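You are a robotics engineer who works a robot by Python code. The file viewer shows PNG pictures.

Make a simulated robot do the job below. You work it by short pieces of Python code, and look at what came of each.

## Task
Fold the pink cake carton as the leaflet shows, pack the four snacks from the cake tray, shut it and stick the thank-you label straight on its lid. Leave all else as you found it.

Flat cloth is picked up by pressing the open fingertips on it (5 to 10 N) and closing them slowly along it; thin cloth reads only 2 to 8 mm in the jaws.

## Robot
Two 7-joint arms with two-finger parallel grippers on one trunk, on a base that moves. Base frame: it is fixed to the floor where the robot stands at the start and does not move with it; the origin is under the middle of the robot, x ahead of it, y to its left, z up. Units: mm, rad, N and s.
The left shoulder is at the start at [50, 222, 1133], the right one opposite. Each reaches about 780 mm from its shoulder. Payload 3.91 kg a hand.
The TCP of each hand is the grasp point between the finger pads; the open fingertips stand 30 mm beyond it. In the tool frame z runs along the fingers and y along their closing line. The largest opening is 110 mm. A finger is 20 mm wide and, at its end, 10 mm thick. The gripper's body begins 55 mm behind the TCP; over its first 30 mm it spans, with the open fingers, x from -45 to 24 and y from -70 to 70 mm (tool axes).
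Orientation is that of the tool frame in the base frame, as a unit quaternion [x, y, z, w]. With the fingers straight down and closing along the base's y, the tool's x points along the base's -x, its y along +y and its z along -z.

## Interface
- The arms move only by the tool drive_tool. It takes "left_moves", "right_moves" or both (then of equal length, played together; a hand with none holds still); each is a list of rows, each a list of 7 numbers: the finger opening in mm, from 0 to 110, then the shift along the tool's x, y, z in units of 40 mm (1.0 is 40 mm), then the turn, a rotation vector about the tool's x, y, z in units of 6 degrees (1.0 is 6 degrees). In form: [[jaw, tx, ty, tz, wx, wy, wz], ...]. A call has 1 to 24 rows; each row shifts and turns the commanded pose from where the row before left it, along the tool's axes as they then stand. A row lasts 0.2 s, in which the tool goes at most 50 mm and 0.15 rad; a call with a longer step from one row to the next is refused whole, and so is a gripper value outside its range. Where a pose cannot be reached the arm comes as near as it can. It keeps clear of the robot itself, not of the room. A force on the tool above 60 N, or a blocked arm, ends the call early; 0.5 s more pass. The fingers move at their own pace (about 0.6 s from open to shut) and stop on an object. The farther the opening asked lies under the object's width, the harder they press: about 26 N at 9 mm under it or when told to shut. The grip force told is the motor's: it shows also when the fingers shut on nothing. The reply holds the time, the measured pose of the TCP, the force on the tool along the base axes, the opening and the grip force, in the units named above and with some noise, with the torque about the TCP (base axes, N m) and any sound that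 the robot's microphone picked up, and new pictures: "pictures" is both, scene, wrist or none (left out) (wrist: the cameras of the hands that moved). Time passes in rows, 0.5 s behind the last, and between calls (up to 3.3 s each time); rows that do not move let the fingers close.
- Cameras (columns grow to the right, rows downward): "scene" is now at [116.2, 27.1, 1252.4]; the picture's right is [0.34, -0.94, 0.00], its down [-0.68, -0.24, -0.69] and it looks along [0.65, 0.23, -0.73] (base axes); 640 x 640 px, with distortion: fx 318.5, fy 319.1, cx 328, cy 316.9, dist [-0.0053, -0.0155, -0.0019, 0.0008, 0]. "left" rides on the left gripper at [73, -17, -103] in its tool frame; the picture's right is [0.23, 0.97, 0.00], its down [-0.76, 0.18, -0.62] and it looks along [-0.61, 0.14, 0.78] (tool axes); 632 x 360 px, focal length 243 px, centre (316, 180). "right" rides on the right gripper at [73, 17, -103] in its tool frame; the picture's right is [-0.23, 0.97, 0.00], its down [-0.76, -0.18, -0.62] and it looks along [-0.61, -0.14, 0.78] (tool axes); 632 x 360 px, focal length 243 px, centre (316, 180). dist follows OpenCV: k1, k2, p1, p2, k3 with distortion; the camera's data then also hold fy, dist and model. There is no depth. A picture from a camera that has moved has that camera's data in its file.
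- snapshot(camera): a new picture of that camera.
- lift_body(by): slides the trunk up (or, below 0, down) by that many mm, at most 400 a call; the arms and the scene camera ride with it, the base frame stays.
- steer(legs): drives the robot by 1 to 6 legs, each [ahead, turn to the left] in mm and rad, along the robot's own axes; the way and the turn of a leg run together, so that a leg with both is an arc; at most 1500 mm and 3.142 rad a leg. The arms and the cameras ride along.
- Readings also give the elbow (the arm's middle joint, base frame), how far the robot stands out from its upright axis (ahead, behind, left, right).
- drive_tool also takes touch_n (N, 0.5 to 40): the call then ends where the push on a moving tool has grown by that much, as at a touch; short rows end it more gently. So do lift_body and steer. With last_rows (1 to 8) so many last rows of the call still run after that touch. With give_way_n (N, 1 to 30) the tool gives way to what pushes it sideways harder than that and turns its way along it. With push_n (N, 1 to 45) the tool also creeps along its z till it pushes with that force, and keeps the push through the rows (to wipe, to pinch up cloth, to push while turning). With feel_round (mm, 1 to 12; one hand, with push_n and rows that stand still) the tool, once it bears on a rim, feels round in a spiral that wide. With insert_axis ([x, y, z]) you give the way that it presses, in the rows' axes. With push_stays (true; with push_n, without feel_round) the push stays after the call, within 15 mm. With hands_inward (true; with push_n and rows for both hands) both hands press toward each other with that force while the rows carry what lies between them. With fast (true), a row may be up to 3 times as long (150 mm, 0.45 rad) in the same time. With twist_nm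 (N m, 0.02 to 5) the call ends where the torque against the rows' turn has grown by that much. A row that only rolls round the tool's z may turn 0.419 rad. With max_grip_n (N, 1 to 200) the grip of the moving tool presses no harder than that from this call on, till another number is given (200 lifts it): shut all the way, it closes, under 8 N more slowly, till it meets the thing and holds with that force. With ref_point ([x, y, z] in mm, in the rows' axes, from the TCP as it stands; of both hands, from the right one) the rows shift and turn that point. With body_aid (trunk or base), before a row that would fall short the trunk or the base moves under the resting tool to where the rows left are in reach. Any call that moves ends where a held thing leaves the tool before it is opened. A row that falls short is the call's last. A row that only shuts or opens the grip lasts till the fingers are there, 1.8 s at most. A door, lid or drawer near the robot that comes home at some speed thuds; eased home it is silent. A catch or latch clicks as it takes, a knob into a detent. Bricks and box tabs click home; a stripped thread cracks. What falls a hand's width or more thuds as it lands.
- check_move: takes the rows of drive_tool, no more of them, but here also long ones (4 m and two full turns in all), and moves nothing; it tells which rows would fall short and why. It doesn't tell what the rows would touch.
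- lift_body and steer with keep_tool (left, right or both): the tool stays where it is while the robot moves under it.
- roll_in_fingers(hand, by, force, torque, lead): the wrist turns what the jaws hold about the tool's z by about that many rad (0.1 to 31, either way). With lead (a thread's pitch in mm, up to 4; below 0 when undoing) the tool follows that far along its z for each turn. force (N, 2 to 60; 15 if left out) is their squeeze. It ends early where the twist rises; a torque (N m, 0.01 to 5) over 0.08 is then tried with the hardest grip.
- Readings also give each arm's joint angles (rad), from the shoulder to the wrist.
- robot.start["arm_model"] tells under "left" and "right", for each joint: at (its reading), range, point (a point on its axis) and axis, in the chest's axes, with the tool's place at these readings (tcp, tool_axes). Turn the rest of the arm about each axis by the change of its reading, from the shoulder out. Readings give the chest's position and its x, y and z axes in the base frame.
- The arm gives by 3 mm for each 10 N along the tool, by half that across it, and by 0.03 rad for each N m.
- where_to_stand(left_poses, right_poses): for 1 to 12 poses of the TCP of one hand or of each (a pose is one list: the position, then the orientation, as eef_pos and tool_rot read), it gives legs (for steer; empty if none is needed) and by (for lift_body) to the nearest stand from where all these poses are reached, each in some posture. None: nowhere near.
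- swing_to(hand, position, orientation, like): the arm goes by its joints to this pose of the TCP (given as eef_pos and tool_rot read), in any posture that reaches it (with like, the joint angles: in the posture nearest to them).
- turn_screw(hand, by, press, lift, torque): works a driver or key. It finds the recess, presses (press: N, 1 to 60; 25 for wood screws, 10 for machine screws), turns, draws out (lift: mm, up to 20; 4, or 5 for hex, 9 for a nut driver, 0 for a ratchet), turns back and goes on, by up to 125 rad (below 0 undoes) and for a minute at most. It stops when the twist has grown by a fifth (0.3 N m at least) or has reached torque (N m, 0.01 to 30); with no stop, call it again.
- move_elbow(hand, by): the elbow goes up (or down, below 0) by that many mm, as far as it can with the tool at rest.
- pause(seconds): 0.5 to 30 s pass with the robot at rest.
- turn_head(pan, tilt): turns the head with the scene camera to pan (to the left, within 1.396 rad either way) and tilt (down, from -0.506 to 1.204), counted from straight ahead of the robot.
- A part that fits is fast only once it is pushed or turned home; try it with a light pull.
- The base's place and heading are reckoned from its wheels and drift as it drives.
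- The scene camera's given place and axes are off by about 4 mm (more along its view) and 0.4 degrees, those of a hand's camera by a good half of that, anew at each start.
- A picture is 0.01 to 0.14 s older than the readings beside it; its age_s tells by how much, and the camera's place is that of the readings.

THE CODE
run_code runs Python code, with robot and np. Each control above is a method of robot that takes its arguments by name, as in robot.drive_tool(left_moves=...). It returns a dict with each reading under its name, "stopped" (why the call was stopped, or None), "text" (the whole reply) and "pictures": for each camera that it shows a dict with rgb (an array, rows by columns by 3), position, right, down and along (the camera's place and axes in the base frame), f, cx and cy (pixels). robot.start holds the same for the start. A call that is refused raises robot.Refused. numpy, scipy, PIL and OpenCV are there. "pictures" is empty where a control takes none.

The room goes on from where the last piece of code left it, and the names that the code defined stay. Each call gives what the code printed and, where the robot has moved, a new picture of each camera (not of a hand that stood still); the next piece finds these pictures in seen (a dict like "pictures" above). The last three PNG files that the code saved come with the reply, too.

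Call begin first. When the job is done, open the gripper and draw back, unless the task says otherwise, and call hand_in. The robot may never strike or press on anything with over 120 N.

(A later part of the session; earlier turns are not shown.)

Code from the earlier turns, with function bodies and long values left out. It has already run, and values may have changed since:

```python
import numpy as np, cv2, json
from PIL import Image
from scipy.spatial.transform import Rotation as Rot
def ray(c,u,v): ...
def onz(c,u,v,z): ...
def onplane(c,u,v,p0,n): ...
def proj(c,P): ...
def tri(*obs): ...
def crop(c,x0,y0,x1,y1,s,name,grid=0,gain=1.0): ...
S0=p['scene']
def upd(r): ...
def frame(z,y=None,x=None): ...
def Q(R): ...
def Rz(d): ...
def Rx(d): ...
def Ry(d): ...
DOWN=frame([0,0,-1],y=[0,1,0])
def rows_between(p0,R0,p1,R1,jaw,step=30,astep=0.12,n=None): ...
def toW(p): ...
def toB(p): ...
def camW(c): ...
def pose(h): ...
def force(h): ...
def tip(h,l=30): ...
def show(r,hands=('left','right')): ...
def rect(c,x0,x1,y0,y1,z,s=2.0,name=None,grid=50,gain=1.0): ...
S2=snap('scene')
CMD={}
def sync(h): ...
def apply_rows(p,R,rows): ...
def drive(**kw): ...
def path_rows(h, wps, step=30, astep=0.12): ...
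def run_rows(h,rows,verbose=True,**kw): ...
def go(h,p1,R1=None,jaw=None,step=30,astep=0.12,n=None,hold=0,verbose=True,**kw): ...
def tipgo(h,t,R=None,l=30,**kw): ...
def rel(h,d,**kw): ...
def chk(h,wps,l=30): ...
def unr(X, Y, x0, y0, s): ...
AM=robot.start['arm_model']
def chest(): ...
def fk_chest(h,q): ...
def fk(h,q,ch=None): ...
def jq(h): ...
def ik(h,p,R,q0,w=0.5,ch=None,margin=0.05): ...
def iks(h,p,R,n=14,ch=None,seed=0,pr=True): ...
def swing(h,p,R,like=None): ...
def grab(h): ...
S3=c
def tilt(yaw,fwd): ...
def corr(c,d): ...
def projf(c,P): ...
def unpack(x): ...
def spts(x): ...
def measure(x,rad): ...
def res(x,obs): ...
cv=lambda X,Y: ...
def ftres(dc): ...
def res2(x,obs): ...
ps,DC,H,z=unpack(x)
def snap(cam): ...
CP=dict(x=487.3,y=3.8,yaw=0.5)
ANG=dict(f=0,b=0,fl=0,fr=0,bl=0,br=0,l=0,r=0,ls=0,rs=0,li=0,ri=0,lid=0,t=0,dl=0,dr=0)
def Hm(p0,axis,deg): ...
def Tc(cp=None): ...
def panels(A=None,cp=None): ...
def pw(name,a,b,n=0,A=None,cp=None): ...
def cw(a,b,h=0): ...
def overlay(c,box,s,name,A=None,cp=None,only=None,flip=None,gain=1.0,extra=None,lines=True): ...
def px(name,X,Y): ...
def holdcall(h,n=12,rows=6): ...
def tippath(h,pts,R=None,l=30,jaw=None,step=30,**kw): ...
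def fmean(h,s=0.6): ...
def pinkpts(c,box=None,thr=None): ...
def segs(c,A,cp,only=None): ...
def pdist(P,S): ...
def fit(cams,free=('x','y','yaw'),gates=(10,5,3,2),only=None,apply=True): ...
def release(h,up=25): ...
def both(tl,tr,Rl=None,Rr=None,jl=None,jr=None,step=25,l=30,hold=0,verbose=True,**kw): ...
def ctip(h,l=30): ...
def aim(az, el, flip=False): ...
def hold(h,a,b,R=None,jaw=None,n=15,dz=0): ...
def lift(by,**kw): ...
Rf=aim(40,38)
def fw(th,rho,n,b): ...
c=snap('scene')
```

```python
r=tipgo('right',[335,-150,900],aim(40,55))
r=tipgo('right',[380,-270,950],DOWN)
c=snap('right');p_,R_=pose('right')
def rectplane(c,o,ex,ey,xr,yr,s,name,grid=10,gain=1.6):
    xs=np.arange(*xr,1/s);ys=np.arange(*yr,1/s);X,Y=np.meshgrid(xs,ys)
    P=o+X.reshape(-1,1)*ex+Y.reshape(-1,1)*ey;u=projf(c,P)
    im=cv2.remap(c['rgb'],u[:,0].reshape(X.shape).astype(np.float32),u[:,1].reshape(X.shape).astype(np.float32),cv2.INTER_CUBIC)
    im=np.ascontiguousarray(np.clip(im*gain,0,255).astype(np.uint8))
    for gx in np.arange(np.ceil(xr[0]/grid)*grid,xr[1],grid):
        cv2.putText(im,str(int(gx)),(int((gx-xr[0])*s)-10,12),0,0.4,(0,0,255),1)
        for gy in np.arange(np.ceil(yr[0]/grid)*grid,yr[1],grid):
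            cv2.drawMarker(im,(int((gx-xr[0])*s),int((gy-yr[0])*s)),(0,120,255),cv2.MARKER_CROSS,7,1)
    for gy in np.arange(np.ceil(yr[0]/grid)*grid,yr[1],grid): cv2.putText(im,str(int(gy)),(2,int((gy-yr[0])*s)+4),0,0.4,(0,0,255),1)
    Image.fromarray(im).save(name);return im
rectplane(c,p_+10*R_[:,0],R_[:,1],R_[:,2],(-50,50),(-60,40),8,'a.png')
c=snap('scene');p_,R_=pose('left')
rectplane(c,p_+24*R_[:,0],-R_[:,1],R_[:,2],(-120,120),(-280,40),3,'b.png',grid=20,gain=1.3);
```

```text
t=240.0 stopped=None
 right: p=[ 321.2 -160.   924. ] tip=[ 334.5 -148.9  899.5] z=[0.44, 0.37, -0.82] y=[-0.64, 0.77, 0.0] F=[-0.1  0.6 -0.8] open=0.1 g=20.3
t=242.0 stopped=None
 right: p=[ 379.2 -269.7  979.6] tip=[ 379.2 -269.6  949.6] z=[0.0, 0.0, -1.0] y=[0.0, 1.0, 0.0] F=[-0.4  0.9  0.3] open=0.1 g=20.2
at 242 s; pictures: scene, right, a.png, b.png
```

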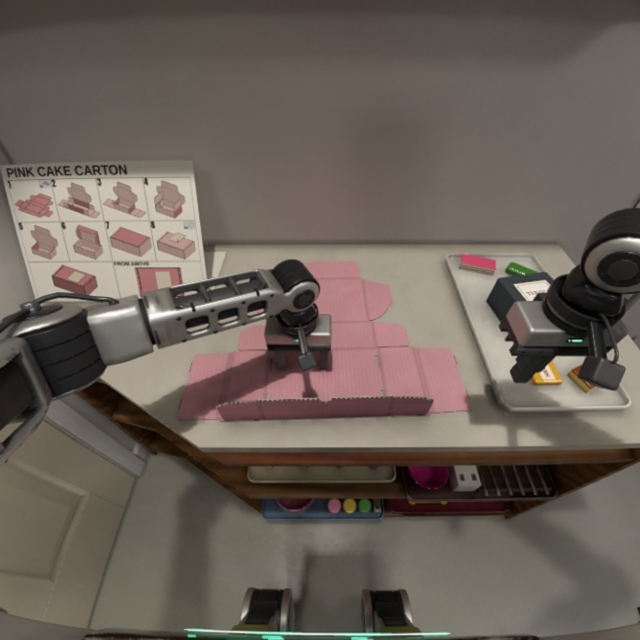

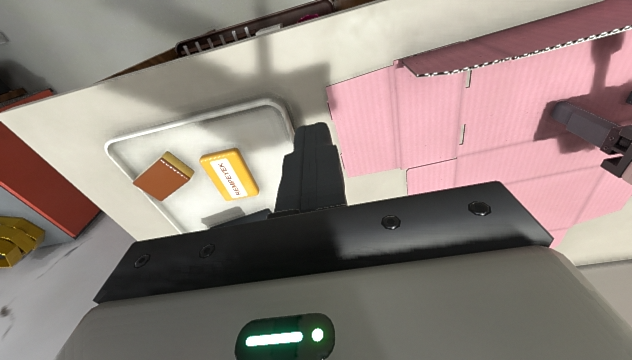

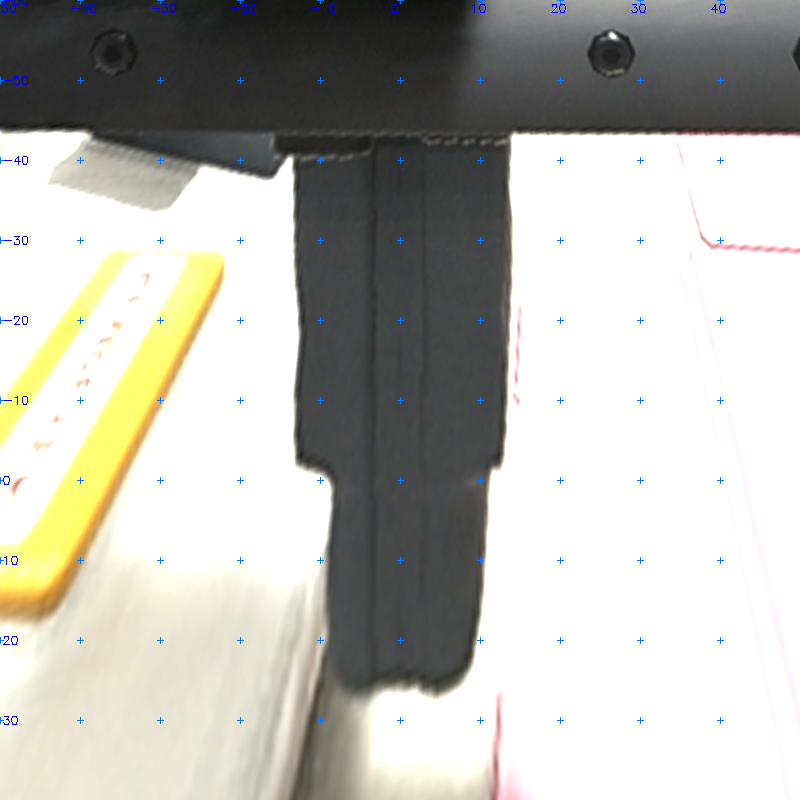

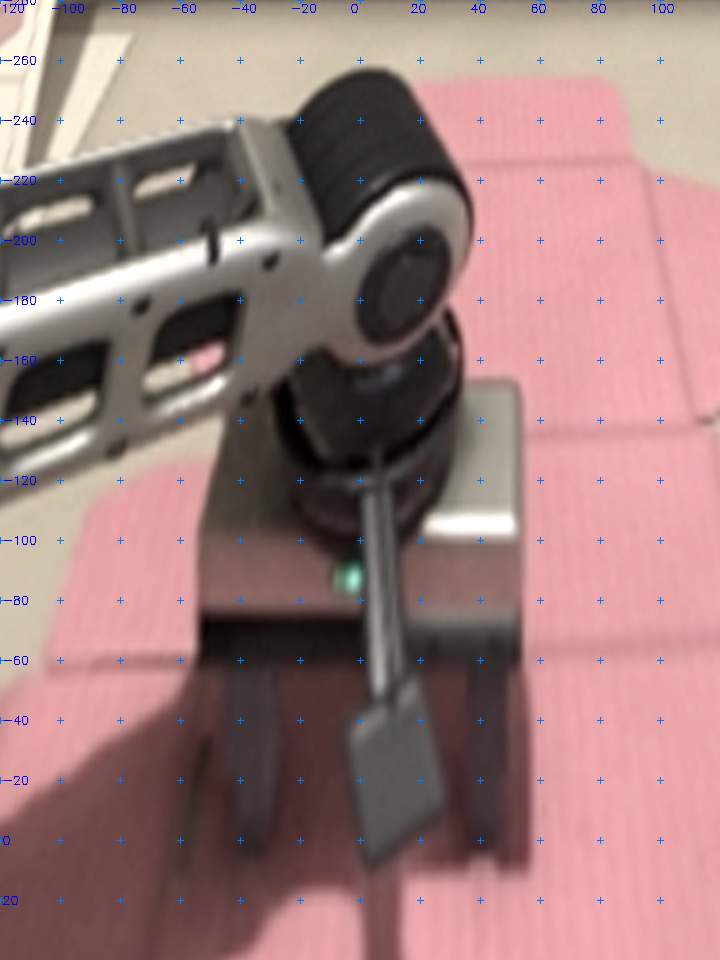

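```python
from matplotlib.path import Path as MPath
```

```text
Traceback (most recent call last):
  File "code50", line 2, in <module>
    from matplotlib.path import Path as MPath
ModuleNotFoundError: No module named 'matplotlib'
at 242 s; pictures: none, as the robot has not moved
```

```python
def boxpts(x0,x1,y0,y1,z0,z1,d=6):
    g=[np.linspace(a,b,max(2,int(abs(b-a)/d)+1)) for a,b in((x0,x1),(y0,y1),(z0,z1))]
    X,Y,Z=np.meshgrid(*g,indexing='ij');m=np.zeros(X.shape,bool);m[[0,-1]]=1;m[:,[0,-1]]=1;m[:,:,[0,-1]]=1
    return np.stack([X[m],Y[m],Z[m]],1)
def cylpts(r,z0,z1,d=8):
    a=np.linspace(0,2*np.pi,int(2*np.pi*r/d),endpoint=False);z=np.linspace(z0,z1,max(2,int(abs(z1-z0)/d)))
    return np.array([[r*np.cos(t),r*np.sin(t),zz] for t in a for zz in z])
_HC={}
def hand_local(h,jaw):
    k=(h,round(jaw))
    if k not in _HC:
        j=jaw/2;s=-1 if h=='left' else 1;P={}
        for n,g in(('fp',1),('fm',-1)):
            P[n]=np.vstack([boxpts(-10,10,g*j,g*(j+10),0,30,3),boxpts(-11,11,g*j,g*(j+13.5),-55,0,3.5)])
        P['body']=np.vstack([boxpts(-45,24,-55,55,-106,-55,7),boxpts(-20,20,-max(j+15,20),max(j+15,20),-72,-52,7),cylpts(33,-165,-106),cylpts(42,-222,-165)])
        P['cam']=np.vstack([boxpts(62,104,s*20-20,s*20+20,-136,-96,7),boxpts(30,75,s*14-8,s*14+8,-145,-115,7)])
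        _HC[k]=P
    return _HC[k]
def polydist(Q2,poly):
    poly=np.array(poly,float);a=poly;b=np.roll(poly,-1,0)
    d=pdist(Q2,np.c_[a,b]);x=Q2[:,0:1];y=Q2[:,1:2]
    ins=(((a[:,1]>y)!=(b[:,1]>y))&(x<(b[:,0]-a[:,0])*(y-a[:,1])/(b[:,1]-a[:,1]+1e-12)+a[:,0])).sum(1)%2==1
    d[ins]=0;return d
OBS={}
def clear(h,t,R,jaw,A=None,cp=None,lim=12,l=30,pr=True,tag=''):
    p=np.array(t,float)-l*R[:,2];out=[];PP=panels(A,cp)
    for n,L in hand_local(h,jaw).items():
        Wp=L@R.T+p
        m=Wp[:,0]>329
        if m.any() and Wp[m,2].min()-800<lim: out.append((n,'table',Wp[m,2].min()-800))
        for k,(lo,hi) in OBS.items():
            d=np.linalg.norm(np.maximum(0,np.maximum(np.array(lo)-Wp,Wp-np.array(hi))),axis=1).min()
            if d<lim+10: out.append((n,k,d))
        for k,(T,poly) in PP.items():
            if k.startswith('slot'): continue
            q=(Wp-T[:3,3])@T[:3,:3];m=abs(q[:,2])<lim+2
            if not m.any(): continue
            q=q[m];pd=polydist(q[:,:2],poly);d=np.hypot(pd,q[:,2]).min()-1.2
            ins=pd==0
            if ins.any() and q[ins,2].min()<0<q[ins,2].max(): d=-1.2-min(-q[ins,2].min(),q[ins,2].max())
            if d<lim: out.append((n,k,d))
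    if pr: print(tag,' '.join(f'{a}-{b}:{d:.0f}' for a,b,d in out))
    return out
def hh(tl,Rl,jl,tr,Rr,jr):
    from scipy.spatial import cKDTree
    a=np.vstack(list(hand_local('left',jl).values()))@Rl.T+np.array(tl)-30*Rl[:,2]
    b=np.vstack(list(hand_local('right',jr).values()))@Rr.T+np.array(tr)-30*Rr[:,2]
    return round(float(cKDTree(a).query(b)[0].min()))
def AA(**k): return {**ANG,**k}
c=snap('scene')
S2c=corr(S2,DC['scene']);S0c=corr(camW(S0),DC['scene']);S3c=corr(S3,DC['scene'])
crop(S3c,440,210,640,400,7,'a.png',grid=10);crop(S0c,380,225,550,430,7,'b.png',grid=10);
```

```text
at 242 s; pictures: a.png, b.png
```

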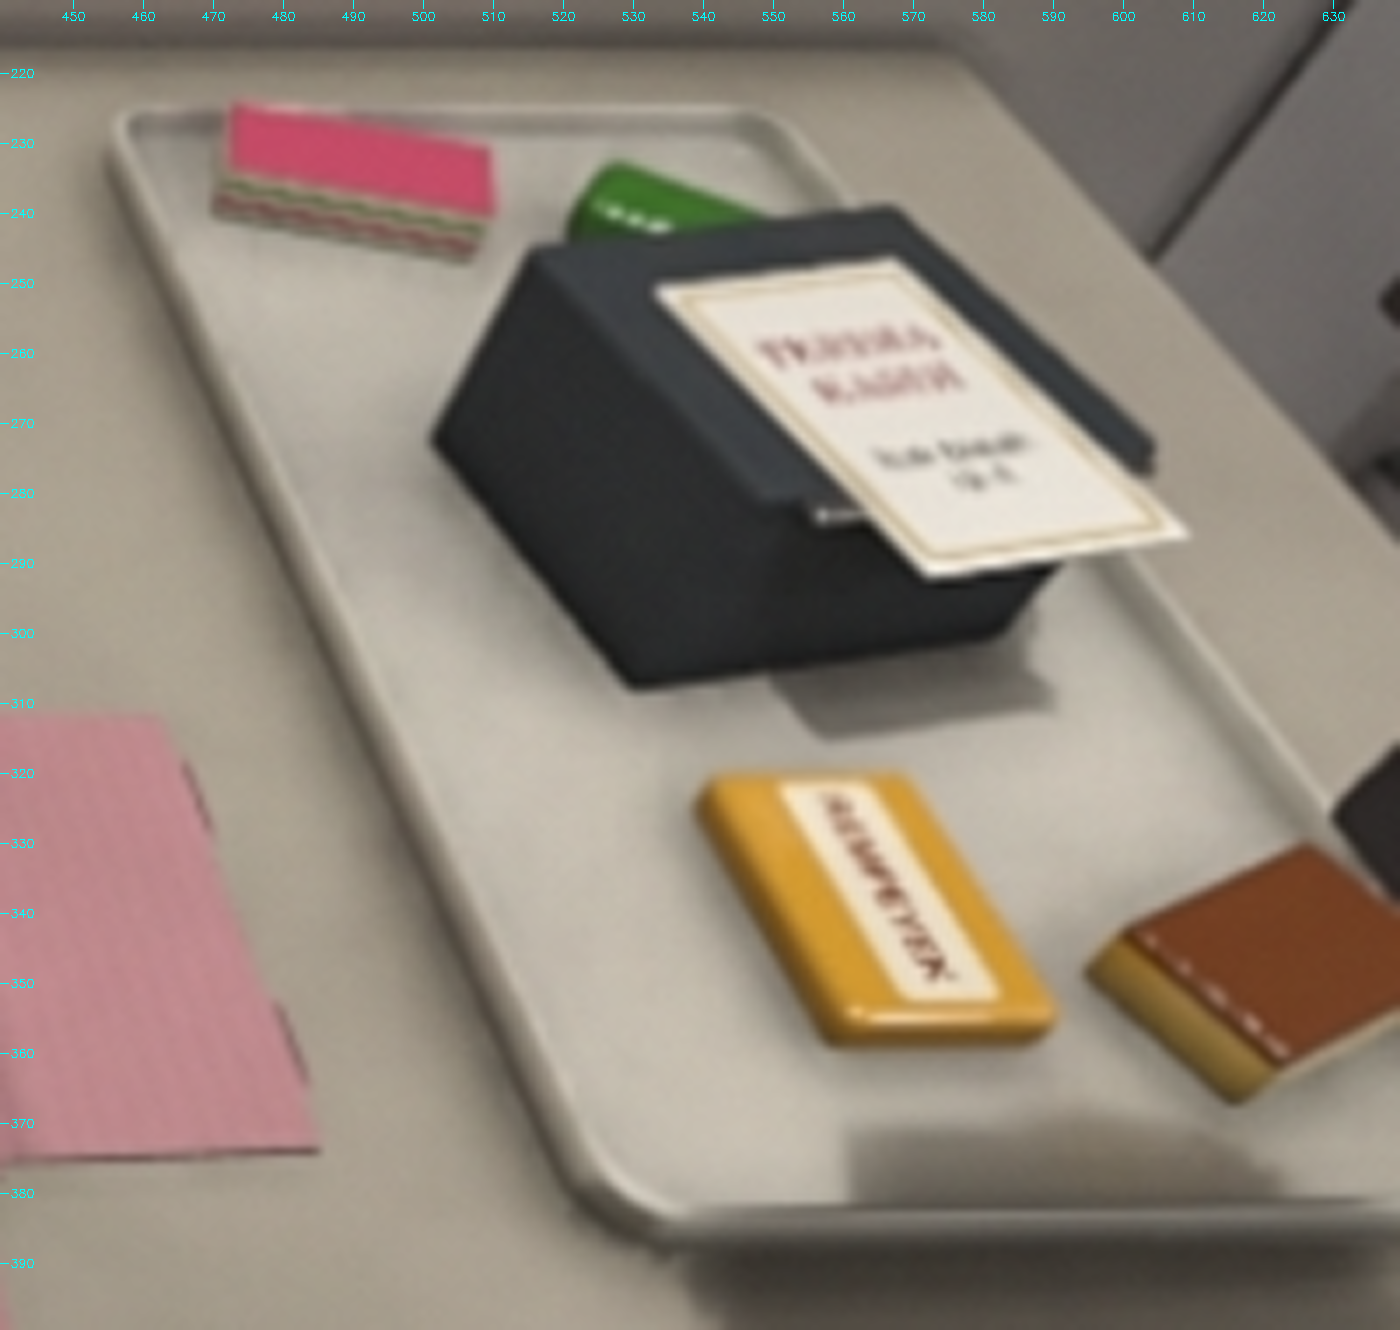

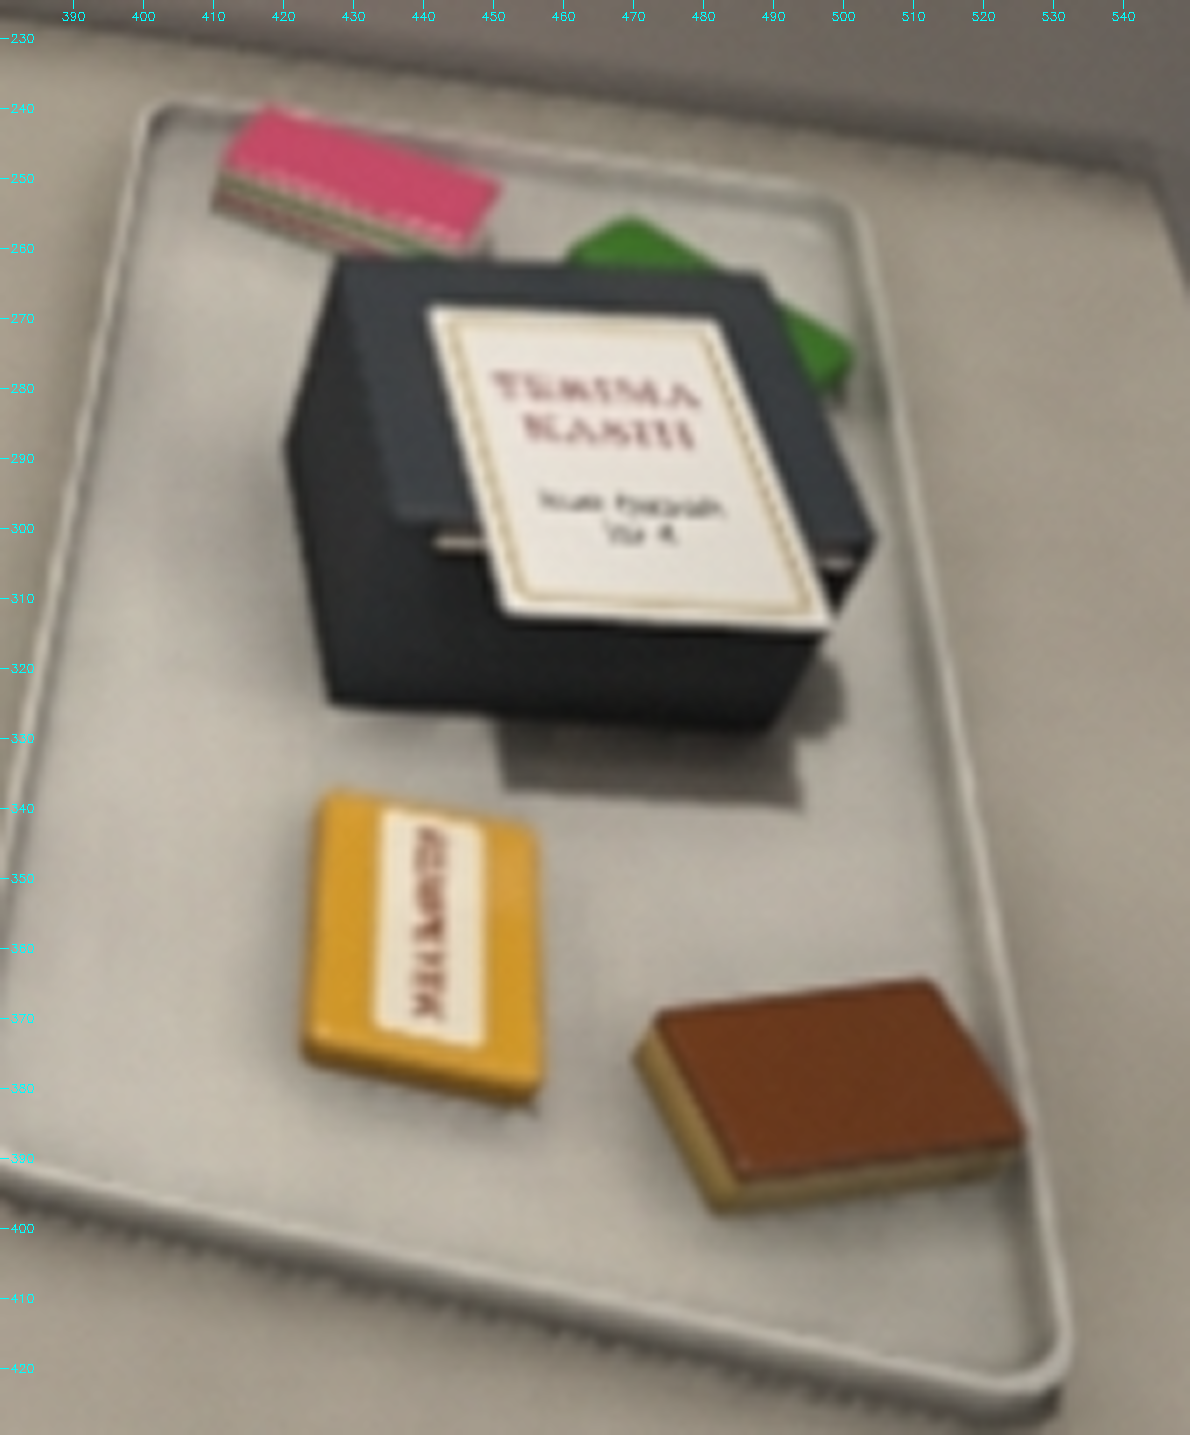

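```python
for a,b in zip([(533.2,250.5),(567.3,246.3),(609.3,286),(572,292),(515.5,244.5),(548,281),(604.5,275),(530,308)],[(440.6,268.3),(482,270.2),(498.5,314.7),(451.2,312),(427.5,261.3),(436,298.5),(505,300.5),(426.5,325.5)]): print(tri((S3c,*a),(S0c,*b)))
print(onz(S3c,455,226,815),onz(S3c,521,378,815),onz(S3c,197,273,800),onz(S3c,178,114,1080))
OBS['disp']=([520,-510,800],[690,-375,900]);OBS['tray']=([390,-560,800],[860,-305,822]);OBS['leaf']=([655,275,800],[860,720,1100]);OBS['wall']=([880,-900,0],[990,900,2000])
def spat(az,el,roll=0):
    # left hand, fingers along az, closing line vertical; camera on the robot's side; roll about the fingers
    z=np.array([np.cos(np.radians(az))*np.cos(np.radians(el)),np.sin(np.radians(az))*np.cos(np.radians(el)),-np.sin(np.radians(el))])
    R=frame(z,x=[-1,0,0]); return R@Rz(roll)
R=spat(-90,10);print(R.round(2))
ch=(np.array([22,0,1130.]),np.eye(3))
for az in(-90,-75,-60):
    R=spat(az,10); t=np.array([415+125,85,812])+60*R[:,1]*np.sign(R[2,1]); print(az,t); _=iks('left',t-30*R[:,2],R,ch=ch,n=8)
print(jq('left'))
```

```text
(array([ 651.7, -398.6,  874.4]), [0.7091601399894079, 0.7091601399893077])
(array([ 669.5, -476.3,  872.1]), [0.5923176122028129, 0.5923176122029157])
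(array([ 554.6, -496.5,  871.8]), [1.513778898882745, 1.5137788988825756])
(array([ 537.6, -418.9,  873.8]), [1.002940507542869, 1.0029405075429492])
(array([ 674.1, -373.7,  870.8]), [1.5322708999830252, 1.5322708999831238])
(array([ 570.3, -394.2,  868.8]), [1.0709820170911, 1.0709820170911366])
(array([ 591. , -510.3,  869.8]), [1.8487165462410868, 1.8487165462410917])
(array([ 567.3, -393.3,  800.4]), [1.3090962742888541, 1.3090962742887275])
[ 826.1 -308.4  815. ] [ 405.3 -305.9  815. ] [666.2 282.4 800. ] [ 741.   249.6 1080. ]
[[-1.   0.   0. ]
 [-0.   0.2 -1. ]
 [-0.  -1.  -0.2]]
-90 [540.   74.6 871.1]
0.36 [1.27, 0.65, -1.85, 1.09, 0.08, 1.08, 2.65] [ 308.   387.2 1051.8]
0.24 [1.15, 0.67, -1.62, 1.09, -0.14, 1.08, 2.76] [ 296.8  390.5 1029.2]
0.17 [0.62, -0.02, 0.3, 1.09, 1.23, -1.84, 0.06] [259.8 222.6 898.2]
0.05 [1.4, 0.6, -2.12, 1.09, -2.81, -1.1, -0.63] [ 321.4  377.2 1077. ]
0.05 [1.49, -0.26, 2.33, 1.09, -1.0, -1.96, -0.91] [ 361.2  158.8 1093.2]
-75 [540.   74.2 871. ]
0.55 [1.26, 0.81, -1.86, 1.41, 0.26, 0.68, 2.45] [ 280.1  423.6 1058.1]
0.42 [0.39, 0.02, 0.18, 1.41, 1.33, -1.54, 0.19] [203.9 231.  862.5]
0.39 [1.13, 0.82, -1.64, 1.41, 0.03, 0.67, 2.61] [ 267.4  426.9 1035.3]
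0.07 [1.31, 0.79, -1.94, 1.41, -2.79, -0.7, -0.75] [ 285.   421.3 1066.6]
0.05 [0.42, 0.43, -0.34, 1.41, -1.31, 1.11, -2.95] [201.7 340.7 888.8]
0.05 [0.57, -0.35, 0.72, 1.41, 0.8, -1.91, -0.01] [238.3 132.1 899.3]
0.05 [0.42, 0.43, -0.34, 1.41, -1.31, 1.11, -2.95] [201.7 340.7 888.9]
0.05 [0.42, 0.43, -0.34, 1.41, -1.31, 1.11, -2.95] [201.7 340.7 888.9]
-60 [540.   73.  870.8]
0.81 [0.45, 0.73, -0.74, 1.66, 2.05, -0.47, 0.2] [185.8 410.7 928.7]
0.71 [0.98, 0.91, -1.51, 1.66, 0.27, 0.28, 2.29] [ 237.8  444.1 1019.1]
0.42 [0.21, 0.02, 0.1, 1.66, 1.27, -1.23, 0.29] [152.2 230.8 842.8]
0.32 [1.11, 0.9, -1.69, 1.66, -2.55, -0.32, -1.11] [ 249.9  443.6 1038.7]
0.16 [0.35, 0.63, -0.57, 1.66, -1.28, 0.59, -2.85] [173.3 389.5 904.7]
0.08 [0.44, 0.72, -0.72, 1.66, -1.11, 0.48, -2.93] [184.4 408.7 926.1]
0.05 [0.46, 0.74, -0.76, 1.66, -1.07, 0.46, -2.95] [187.  412.4 931. ]
0.05 [0.32, -0.35, 0.5, 1.66, 0.93, -1.59, 0.11] [178.3 128.7 867.4]
[ 1.1  0.3 -1.5  1.3  1.1 -1.4  1. ]
at 242 s; pictures: none, as the robot has not moved
```

```python
release('left',20)
r=tipgo('left',[470,60,930],verbose=False)
r=tipgo('left',[450,300,960],jaw=110)
lift(-70,keep_tool='both')
c=snap('scene');fit([c],('x','y','yaw','f'),gates=(3,2))
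Rp=aim(90+CP['yaw'],90)
t=cw(-73,-30,40); clear('right',t,Rp,30)
chk('right',[(t+[0,-80,90],Rp),(t+[0,0,70],Rp),(t,Rp),(t+[-40,0,60],Rp)])
def spat(az,el,roll=0):
    z=np.array([np.cos(np.radians(az))*np.cos(np.radians(el)),np.sin(np.radians(az))*np.cos(np.radians(el)),-np.sin(np.radians(el))])
    return Ry(-roll)@frame(z,x=[1,0,0])
R=spat(-85,10);print(R.round(2))
chk('left',[([500,260,930],spat(-85,45)),([560,230,900],R),([570,215,870],R),([572,100,870],R)])
```

```text
!! resync left [-5.1  3.7 -9.1] 0.004
t=246.7 stopped=None
 left: p=[451.5 297.2 989.2] tip=[451.6 297.2 959.2] z=[0.0, -0.0, -1.0] y=[0.0, 1.0, -0.0] F=[-0.3 -0.1  0. ] open=109.8 g=0.0
t=248.4 stopped=None
 left: p=[452.2 298.  990.2] tip=[452.4 298.  960.2] z=[0.0, -0.0, -1.0] y=[0.0, 1.0, -0.0] F=[1.3 0.7 0.3] open=109.8 g=0.1
 right: p=[ 379.9 -271.   981.9] tip=[ 379.8 -271.   951.9] z=[-0.0, 0.0, -1.0] y=[-0.0, 1.0, 0.0] F=[-0.4  0.  -0.5] open=0.1 g=20.6
[  22.1    0.9 1153.4] [-394.0, 88.0]
{'x': 455.5, 'y': 5.7, 'yaw': 2.3, 'f': 90.8} n [750] of [1924] med 0.21
 
every row is in reach
[[ 1.  -0.   0.1]
 [ 0.1 -0.2 -1. ]
 [ 0.   1.  -0.2]]
left hand would fall short: row 10, 11, 12, 13, 14, 15, 16, 17, 18, 19, 20, 21, 22, 23, 24 (row 10: joint 7 at its end (1 is at the shoulder); short by 7.0 mm and 0.052 rad; another posture of the arm reaches the last pose; with body_aid the robot looks for a place from which the rows are in reach)
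at 248 s; pictures: scene, left
```

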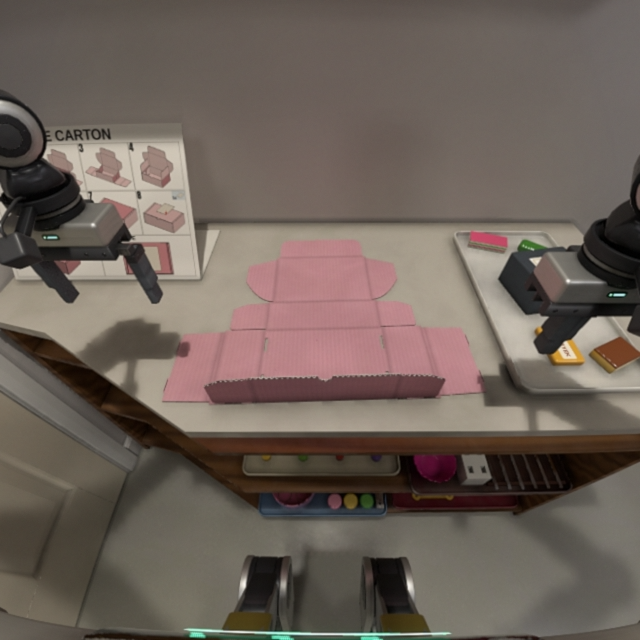

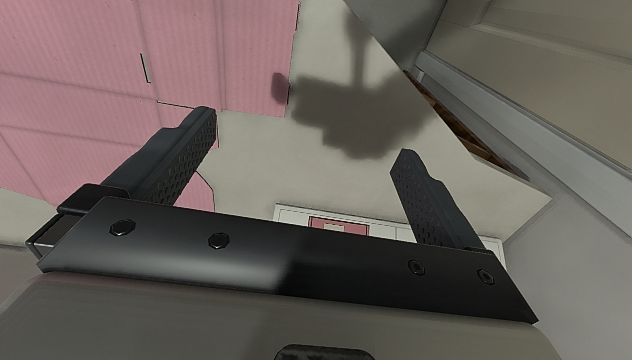

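```python
def tilt_about(R,axis,deg): return Rot.from_rotvec(np.array(axis,float)*np.radians(deg)).as_matrix()@R
Rs=spat(-85,10)
WL=[([450,280,960],aim(-90,90)),([480,250,950],aim(-170,90)),([510,230,930],spat(-85,45)),([540,225,910],Rs)]
chk('left',WL+[([570,215,870],Rs),([572,100,870],Rs)])
r=tippath('right',[(t+[0,-80,90],Rp,40),(t+[0,0,70],Rp,40)])
overlay(snap('right'),(0,0,632,260),2.4,'a.png');
```

```text
left hand would fall short: row 16, 17, 18, 19, 20, 21, 22, 23, 24 (row 16: joint 7 at its end (1 is at the shoulder); short by 11.0 mm and 0.14 rad; another posture of the arm reaches the last pose; with body_aid the robot looks for a place from which the rows are in reach)
t=252.4 stopped=None
 right: p=[384.8 -26.6 938.9] tip=[384.9 -26.7 908.9] z=[0.0, -0.01, -1.0] y=[-1.0, -0.04, -0.0] F=[-0.2  0.5  0.6] open=39.9 g=0.1
at 252 s; pictures: scene, right, a.png
```

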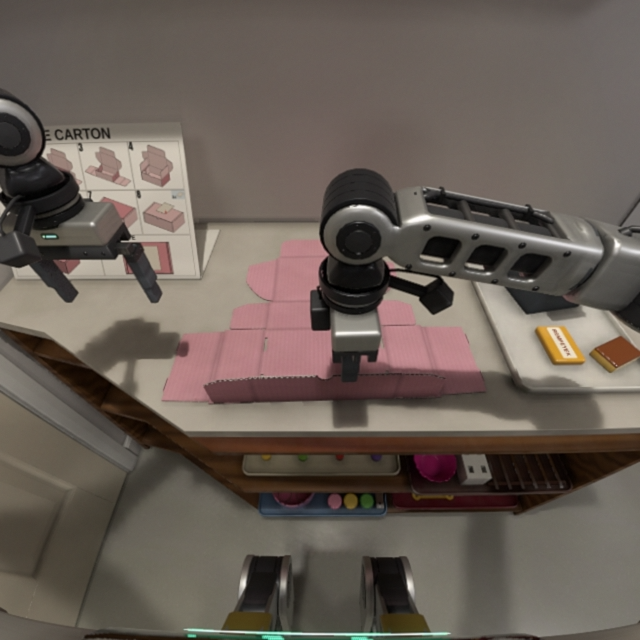

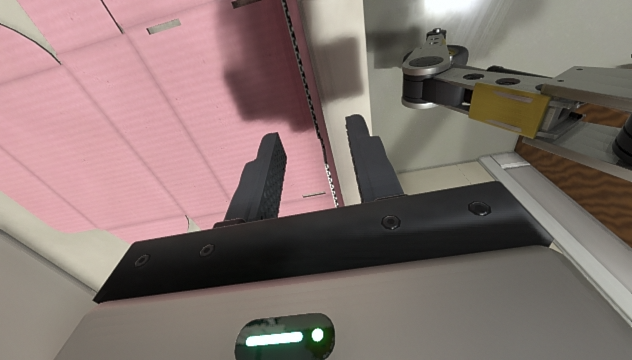

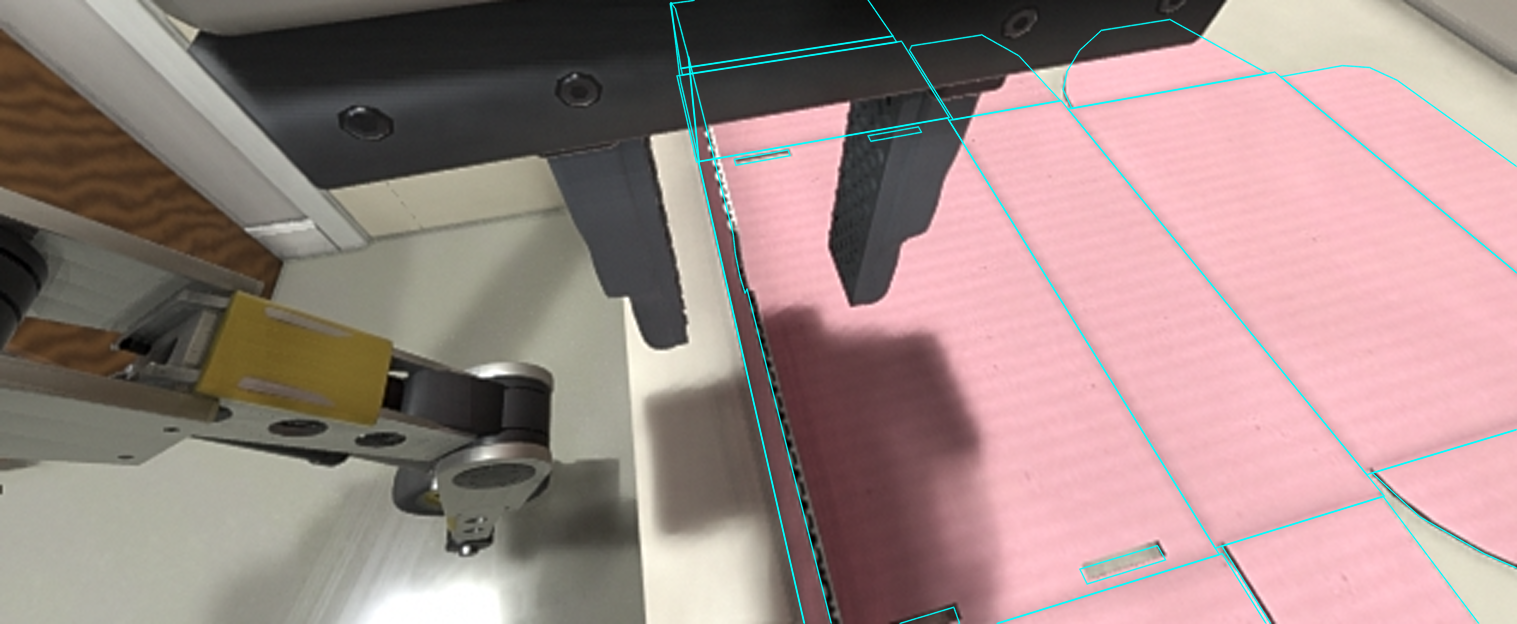

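```python
def track(h,wps,q0,l=30,w=0.5,pr=True):
    q=np.array(q0,float);rg=np.array(AM[h]['range']);out=[]
    for t,R in wps:
        q,e=ik(h,np.array(t,float)-l*R[:,2],R,q,w=w);out.append(q)
        if pr: print(np.round(t),np.round(q,2).tolist(),'err',round(e,1),'elbow',fk(h,q)[2][3])
    return out
CPn=dict(x=415,y=0,yaw=0)
def bw(th,rho,n,b,cp=None):
    t=np.radians(th); return (Tc(cp)@[73.3+rho*np.cos(t)+n*np.sin(t),b,rho*np.sin(t)-n*np.cos(t),1])[:3]
def spatpose(th,rho,n,b,roll,el=10,jaw=110,cp=None,az=-88):
    R=Rz((cp or CP)['yaw'])@spat(az,el,roll); padtip=bw(th,rho,n,b,cp)   # pad face of the lower finger at its tip
    return padtip+R[:,1]*jaw/2,R
wps=[([500,300,960],Rs),([570,215,870],Rs)]+[spatpose(th,85,9,95,max(0,0.75*th-12),cp=CPn) for th in(16,30,50,70,90,100)]
qs=track('left',wps,[1.26,0.81,-1.86,1.41,0.26,0.68,-0.7])
for th in(16,30,50,70,90,100):
    t_,R_=spatpose(th,85,9,95,max(0,0.75*th-12),cp=CPn); clear('left',t_,R_,110,AA(b=th),CPn,tag=str(th)+' hh='+str(hh(t_,R_,110,[410,-10,802],DOWN,70)))
```

```text
[500 300 960] [1.43, 1.09, -1.95, 1.05, 0.06, 1.48, -0.47] err 0.0 elbow [ 223.9  477.3 1123.6]
[570 215 870] [1.18, 0.61, -1.88, 0.51, 0.15, 1.53, -0.55] err 0.0 elbow [ 305.2  377.5 1049.8]
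[572.  85. 870.] [1.23, 0.52, -1.88, 0.79, 0.14, 1.21, -0.53] err 0.0 elbow [ 322.5  353.  1056.8]
[557.  85. 889.] [1.26, 0.65, -1.84, 1.04, 0.11, 1.06, -0.7] err 0.0 elbow [ 306.7  386.7 1069.6]
[527.  85. 910.] [1.24, 0.8, -1.77, 1.32, 0.07, 0.9, -0.96] err 0.0 elbow [ 278.6  423.3 1075.7]
[491.  85. 919.] [1.15, 0.93, -1.68, 1.54, 0.05, 0.79, -1.24] err 0.0 elbow [ 247.6  449.5 1071.6]
[453.  85. 917.] [1.01, 1.02, -1.58, 1.7, 0.05, 0.72, -1.57] err 0.0 elbow [ 217.2  466.3 1060.8]
[434.  85. 911.] [0.92, 1.05, -1.53, 1.75, 0.06, 0.71, -1.76] err 0.0 elbow [ 203.3  471.2 1053.5]
16 hh=111 fm-table:6 fm-b:4 fm-lid:4 fm-bl:3 fm-dl:2 body-bl:5 cam-leaf:16
30 hh=86 fm-b:4 fm-lid:3 fm-bl:3 fm-dl:1 body-bl:5 cam-leaf:16
50 hh=52 fm-b:4 fm-lid:2 fm-bl:4 fm-dl:1 body-bl:6
70 hh=34 fm-b:4 fm-lid:2 fm-bl:4 fm-dl:-0 body-bl:6
90 hh=30 fm-b:4 fm-lid:1 fm-bl:4 fm-dl:-1 body-bl:8
100 hh=30 fm-b:4 fm-lid:1 fm-bl:4 fm-dl:-2 body-bl:9
at 252 s; pictures: none, as the robot has not moved
```

```python
r=tipgo('left',[330,370,980],DOWN)
t1=np.array([360,300,1000.]);q,e=ik('left',t1-30*Rs[:,2],Rs,qs[0]);print(q.round(2).tolist(),e)
r=swing('left',t1-30*Rs[:,2],Rs,q);print(jq('left').tolist())
r=tipgo('right',t,Rp,step=15,touch_n=3)
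r=rel('right',[0,0,0],jaw=0,hold=3)
```

```text
t=254.0 stopped=None
 left: p=[ 330.   369.4 1010.9] tip=[329.9 369.4 980.9] z=[-0.0, -0.0, -1.0] y=[0.0, 1.0, -0.0] F=[-0.7 -0.1  0.9] open=109.8 g=0.1
[1.48, 1.63, -1.87, 1.71, -0.15, 1.34, -0.37] 0.001966546136131299
t=258.5 stopped=None
 left: p=[ 357.4  329.5 1005.5] tip=[ 359.8  300.1 1000.4] z=[0.08, -0.98, -0.17] y=[-0.0, -0.17, 0.99] F=[0.  0.4 0. ] open=109.8 g=0.0
[0.929, 1.63, -1.325, 1.716, -0.117, 1.34, -0.386]
t=261.8 stopped=None
 right: p=[382.9 -26.3 869.2] tip=[383.  -26.5 839.2] z=[0.0, -0.01, -1.0] y=[-1.0, -0.04, -0.0] F=[0.  0.1 0.1] open=39.9 g=0.1
t=263.0 stopped=None
 right: p=[382.9 -26.6 868.9] tip=[383.  -26.5 838.9] z=[0.0, 0.0, -1.0] y=[-1.0, -0.04, -0.0] F=[-0.2 -0.1 -0.5] open=2.7 g=25.6
at 263 s; pictures: scene, right, left
```

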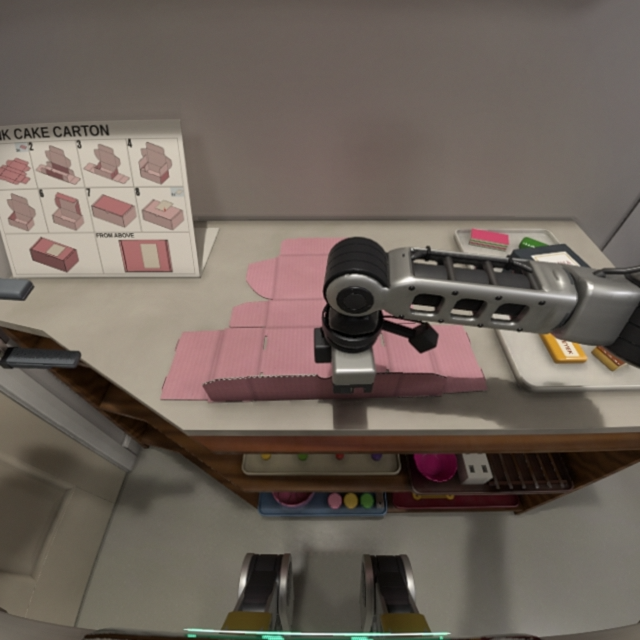

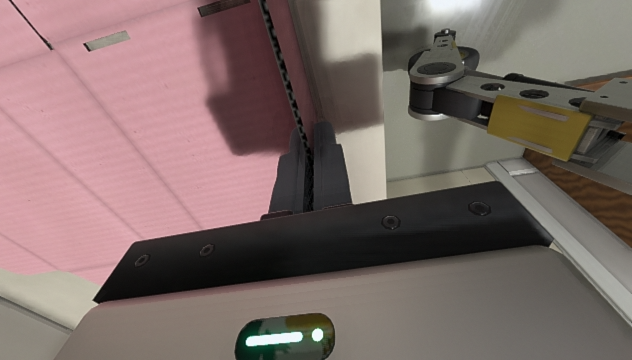

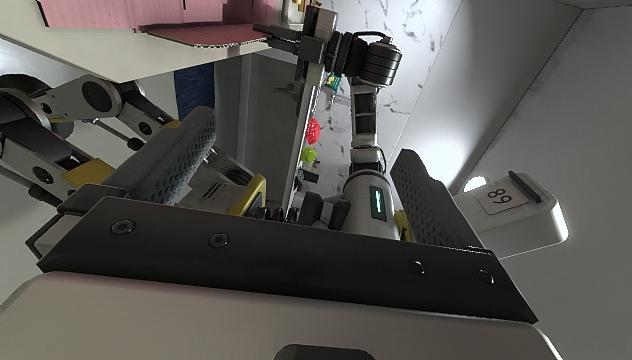

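```python
def T_of(p,R): T=np.eye(4);T[:3,:3]=R;T[:3,3]=p;return T
GR=np.linalg.inv(Tc())@T_of(*CMD['right'])
def carry(h,cp,G,**kw):
    T=Tc(cp)@G; return go(h,T[:3,3],T[:3,:3],**kw)
r=carry('right',dict(x=416,y=0,yaw=0,pitch=1,dz=3),GR,step=12,astep=0.03)
cpL=dict(x=416,y=0,yaw=0,pitch=11,roll=5,dz=58)
r=carry('right',cpL,GR,step=12,astep=0.04)
Rs=spat(-88,10)
r=tippath('left',[([520,265,940],Rs),([570,225,900],Rs)])
c=snap('scene');cl=snap('left')
overlay(c,(150,220,500,470),4,'a.png',cp=cpL);overlay(cl,(0,0,632,260),2.4,'b.png',cp=cpL);
```

```text
t=264.2 stopped=None
 right: p=[343.8 -31.9 872.2] tip=[343.3 -31.8 842.2] z=[-0.02, 0.0, -1.0] y=[-1.0, -0.0, 0.02] F=[-0.1  0.4 -0.5] open=2.7 g=25.7
t=265.9 stopped=None
 right: p=[356.2 -34.9 936.7] tip=[350.6 -32.4 907.3] z=[-0.19, 0.08, -0.98] y=[-0.98, -0.02, 0.19] F=[-0.9 -0.4  0.1] open=2.7 g=25.7
t=268.2 stopped=None
 left: p=[570.9 254.3 903.8] tip=[571.8 224.8 898.6] z=[0.03, -0.98, -0.17] y=[0.0, -0.17, 0.98] F=[ 0.1 -0.5  0.1] open=109.8 g=0.1
at 268 s; pictures: scene, right, left, a.png, b.png
```

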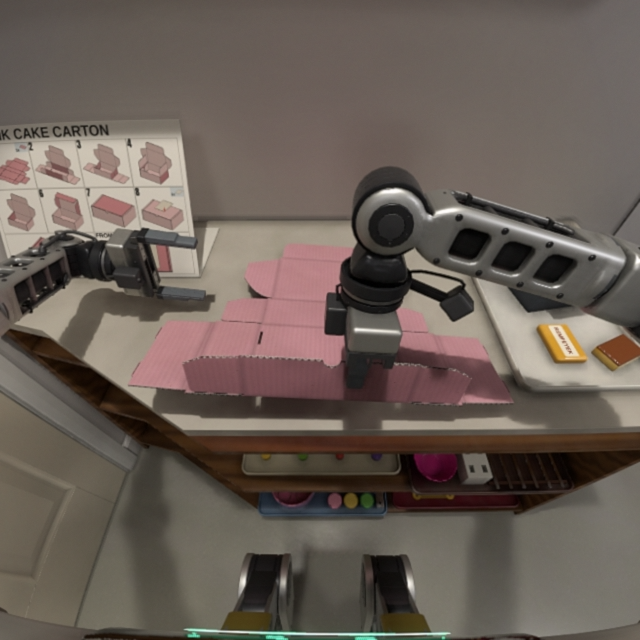

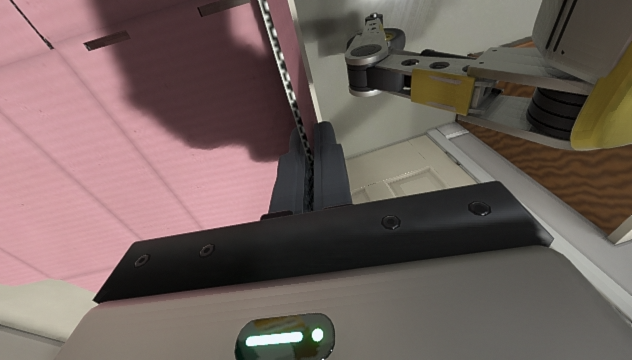

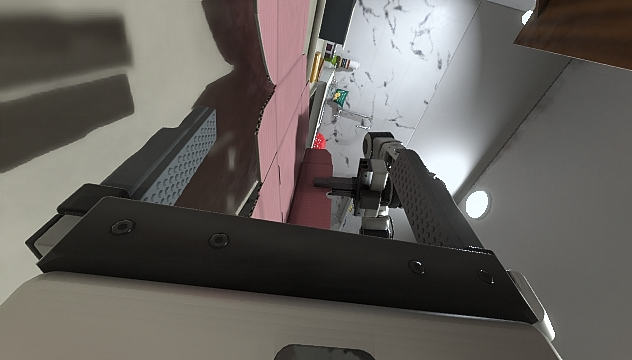

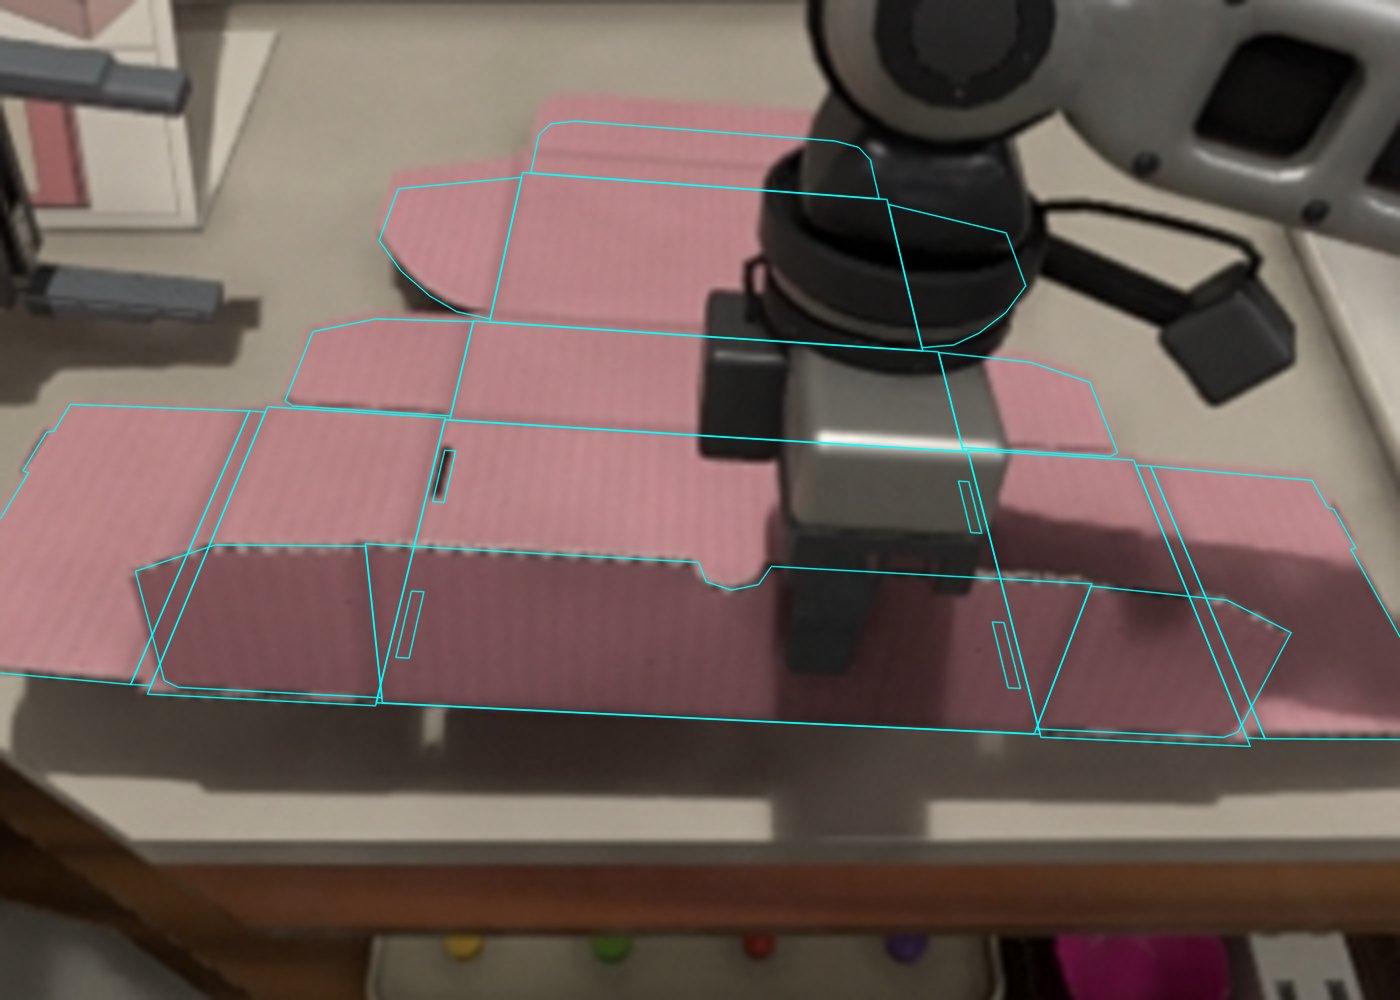

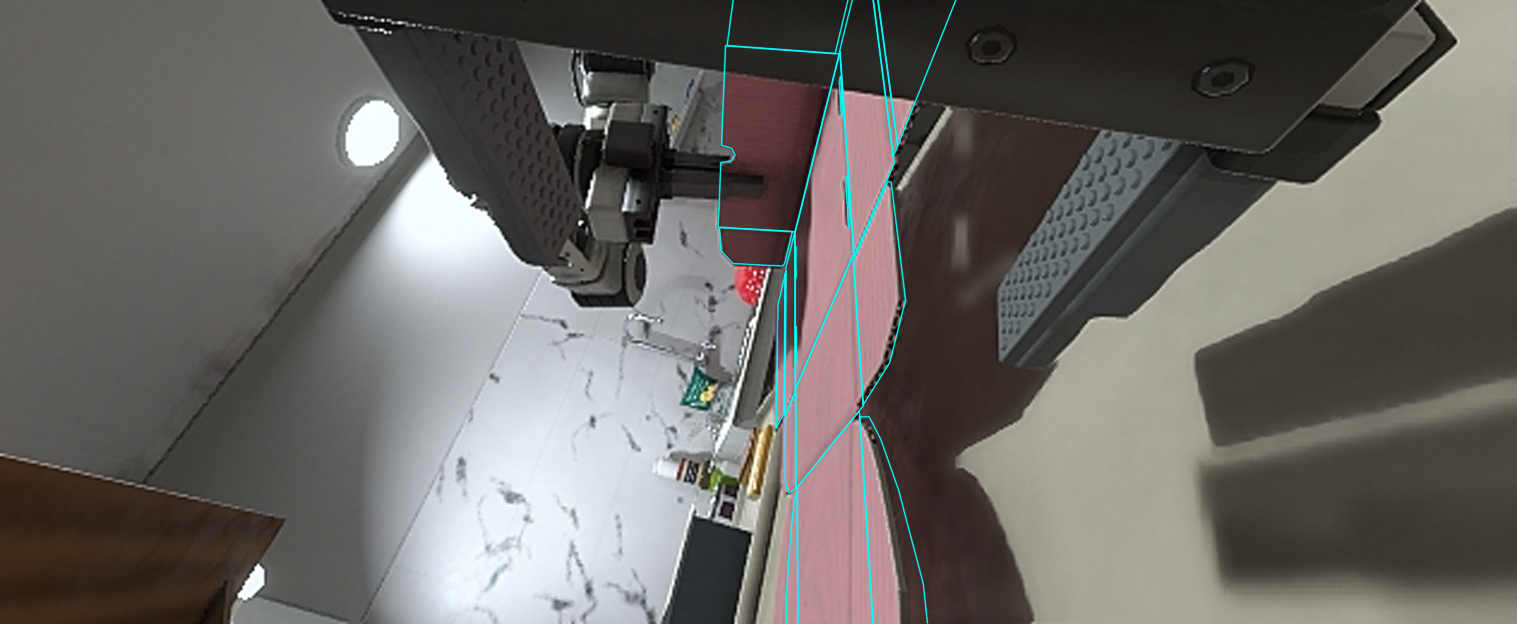

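```python
Rs=spat(-88,10)
tg=np.array([573,95,815.])+55*Rs[:,1]
clear('left',tg,Rs,110,cp=cpL); clear('left',tg+[0,110,0],Rs,110,cp=cpL)
r=tippath('left',[(tg+[0,125,0],Rs),(tg,Rs)],step=15,touch_n=3)
if not r['stopped']:
    r=carry('right',dict(x=416,y=0,yaw=0,pitch=-2,roll=0,dz=4.5),GR,step=10,astep=0.04,touch_n=4)
c=snap('scene');cl=snap('left')
CP.update(x=416,y=0,yaw=0)
overlay(c,(150,220,500,470),4,'a.png',A=AA(b=12));overlay(cl,(0,0,632,260),2.4,'b.png',A=AA(b=12));
```

```text
fm-table:5 body-bl:-15 cam-leaf:16
 fm-table:5 cam-leaf:0
t=275.3 stopped=stopped in row 12 (left hand): the force on the tool changed by as much as was asked; the commanded pose now lies on the row's line, as far along as the tool got
 left: p=[571.5 118.5 876. ] tip=[572.5  89.  870.8] z=[0.03, -0.98, -0.17] y=[0.0, -0.17, 0.98] F=[-0.3  0.4 -0.4] open=109.8 g=0.0
  >> stopped in row 12 (left hand): the force on the tool changed by as much as was asked; the commanded pose now lies on the row's line, as far along as the tool got
at 275 s; pictures: scene, left, a.png, b.png
```

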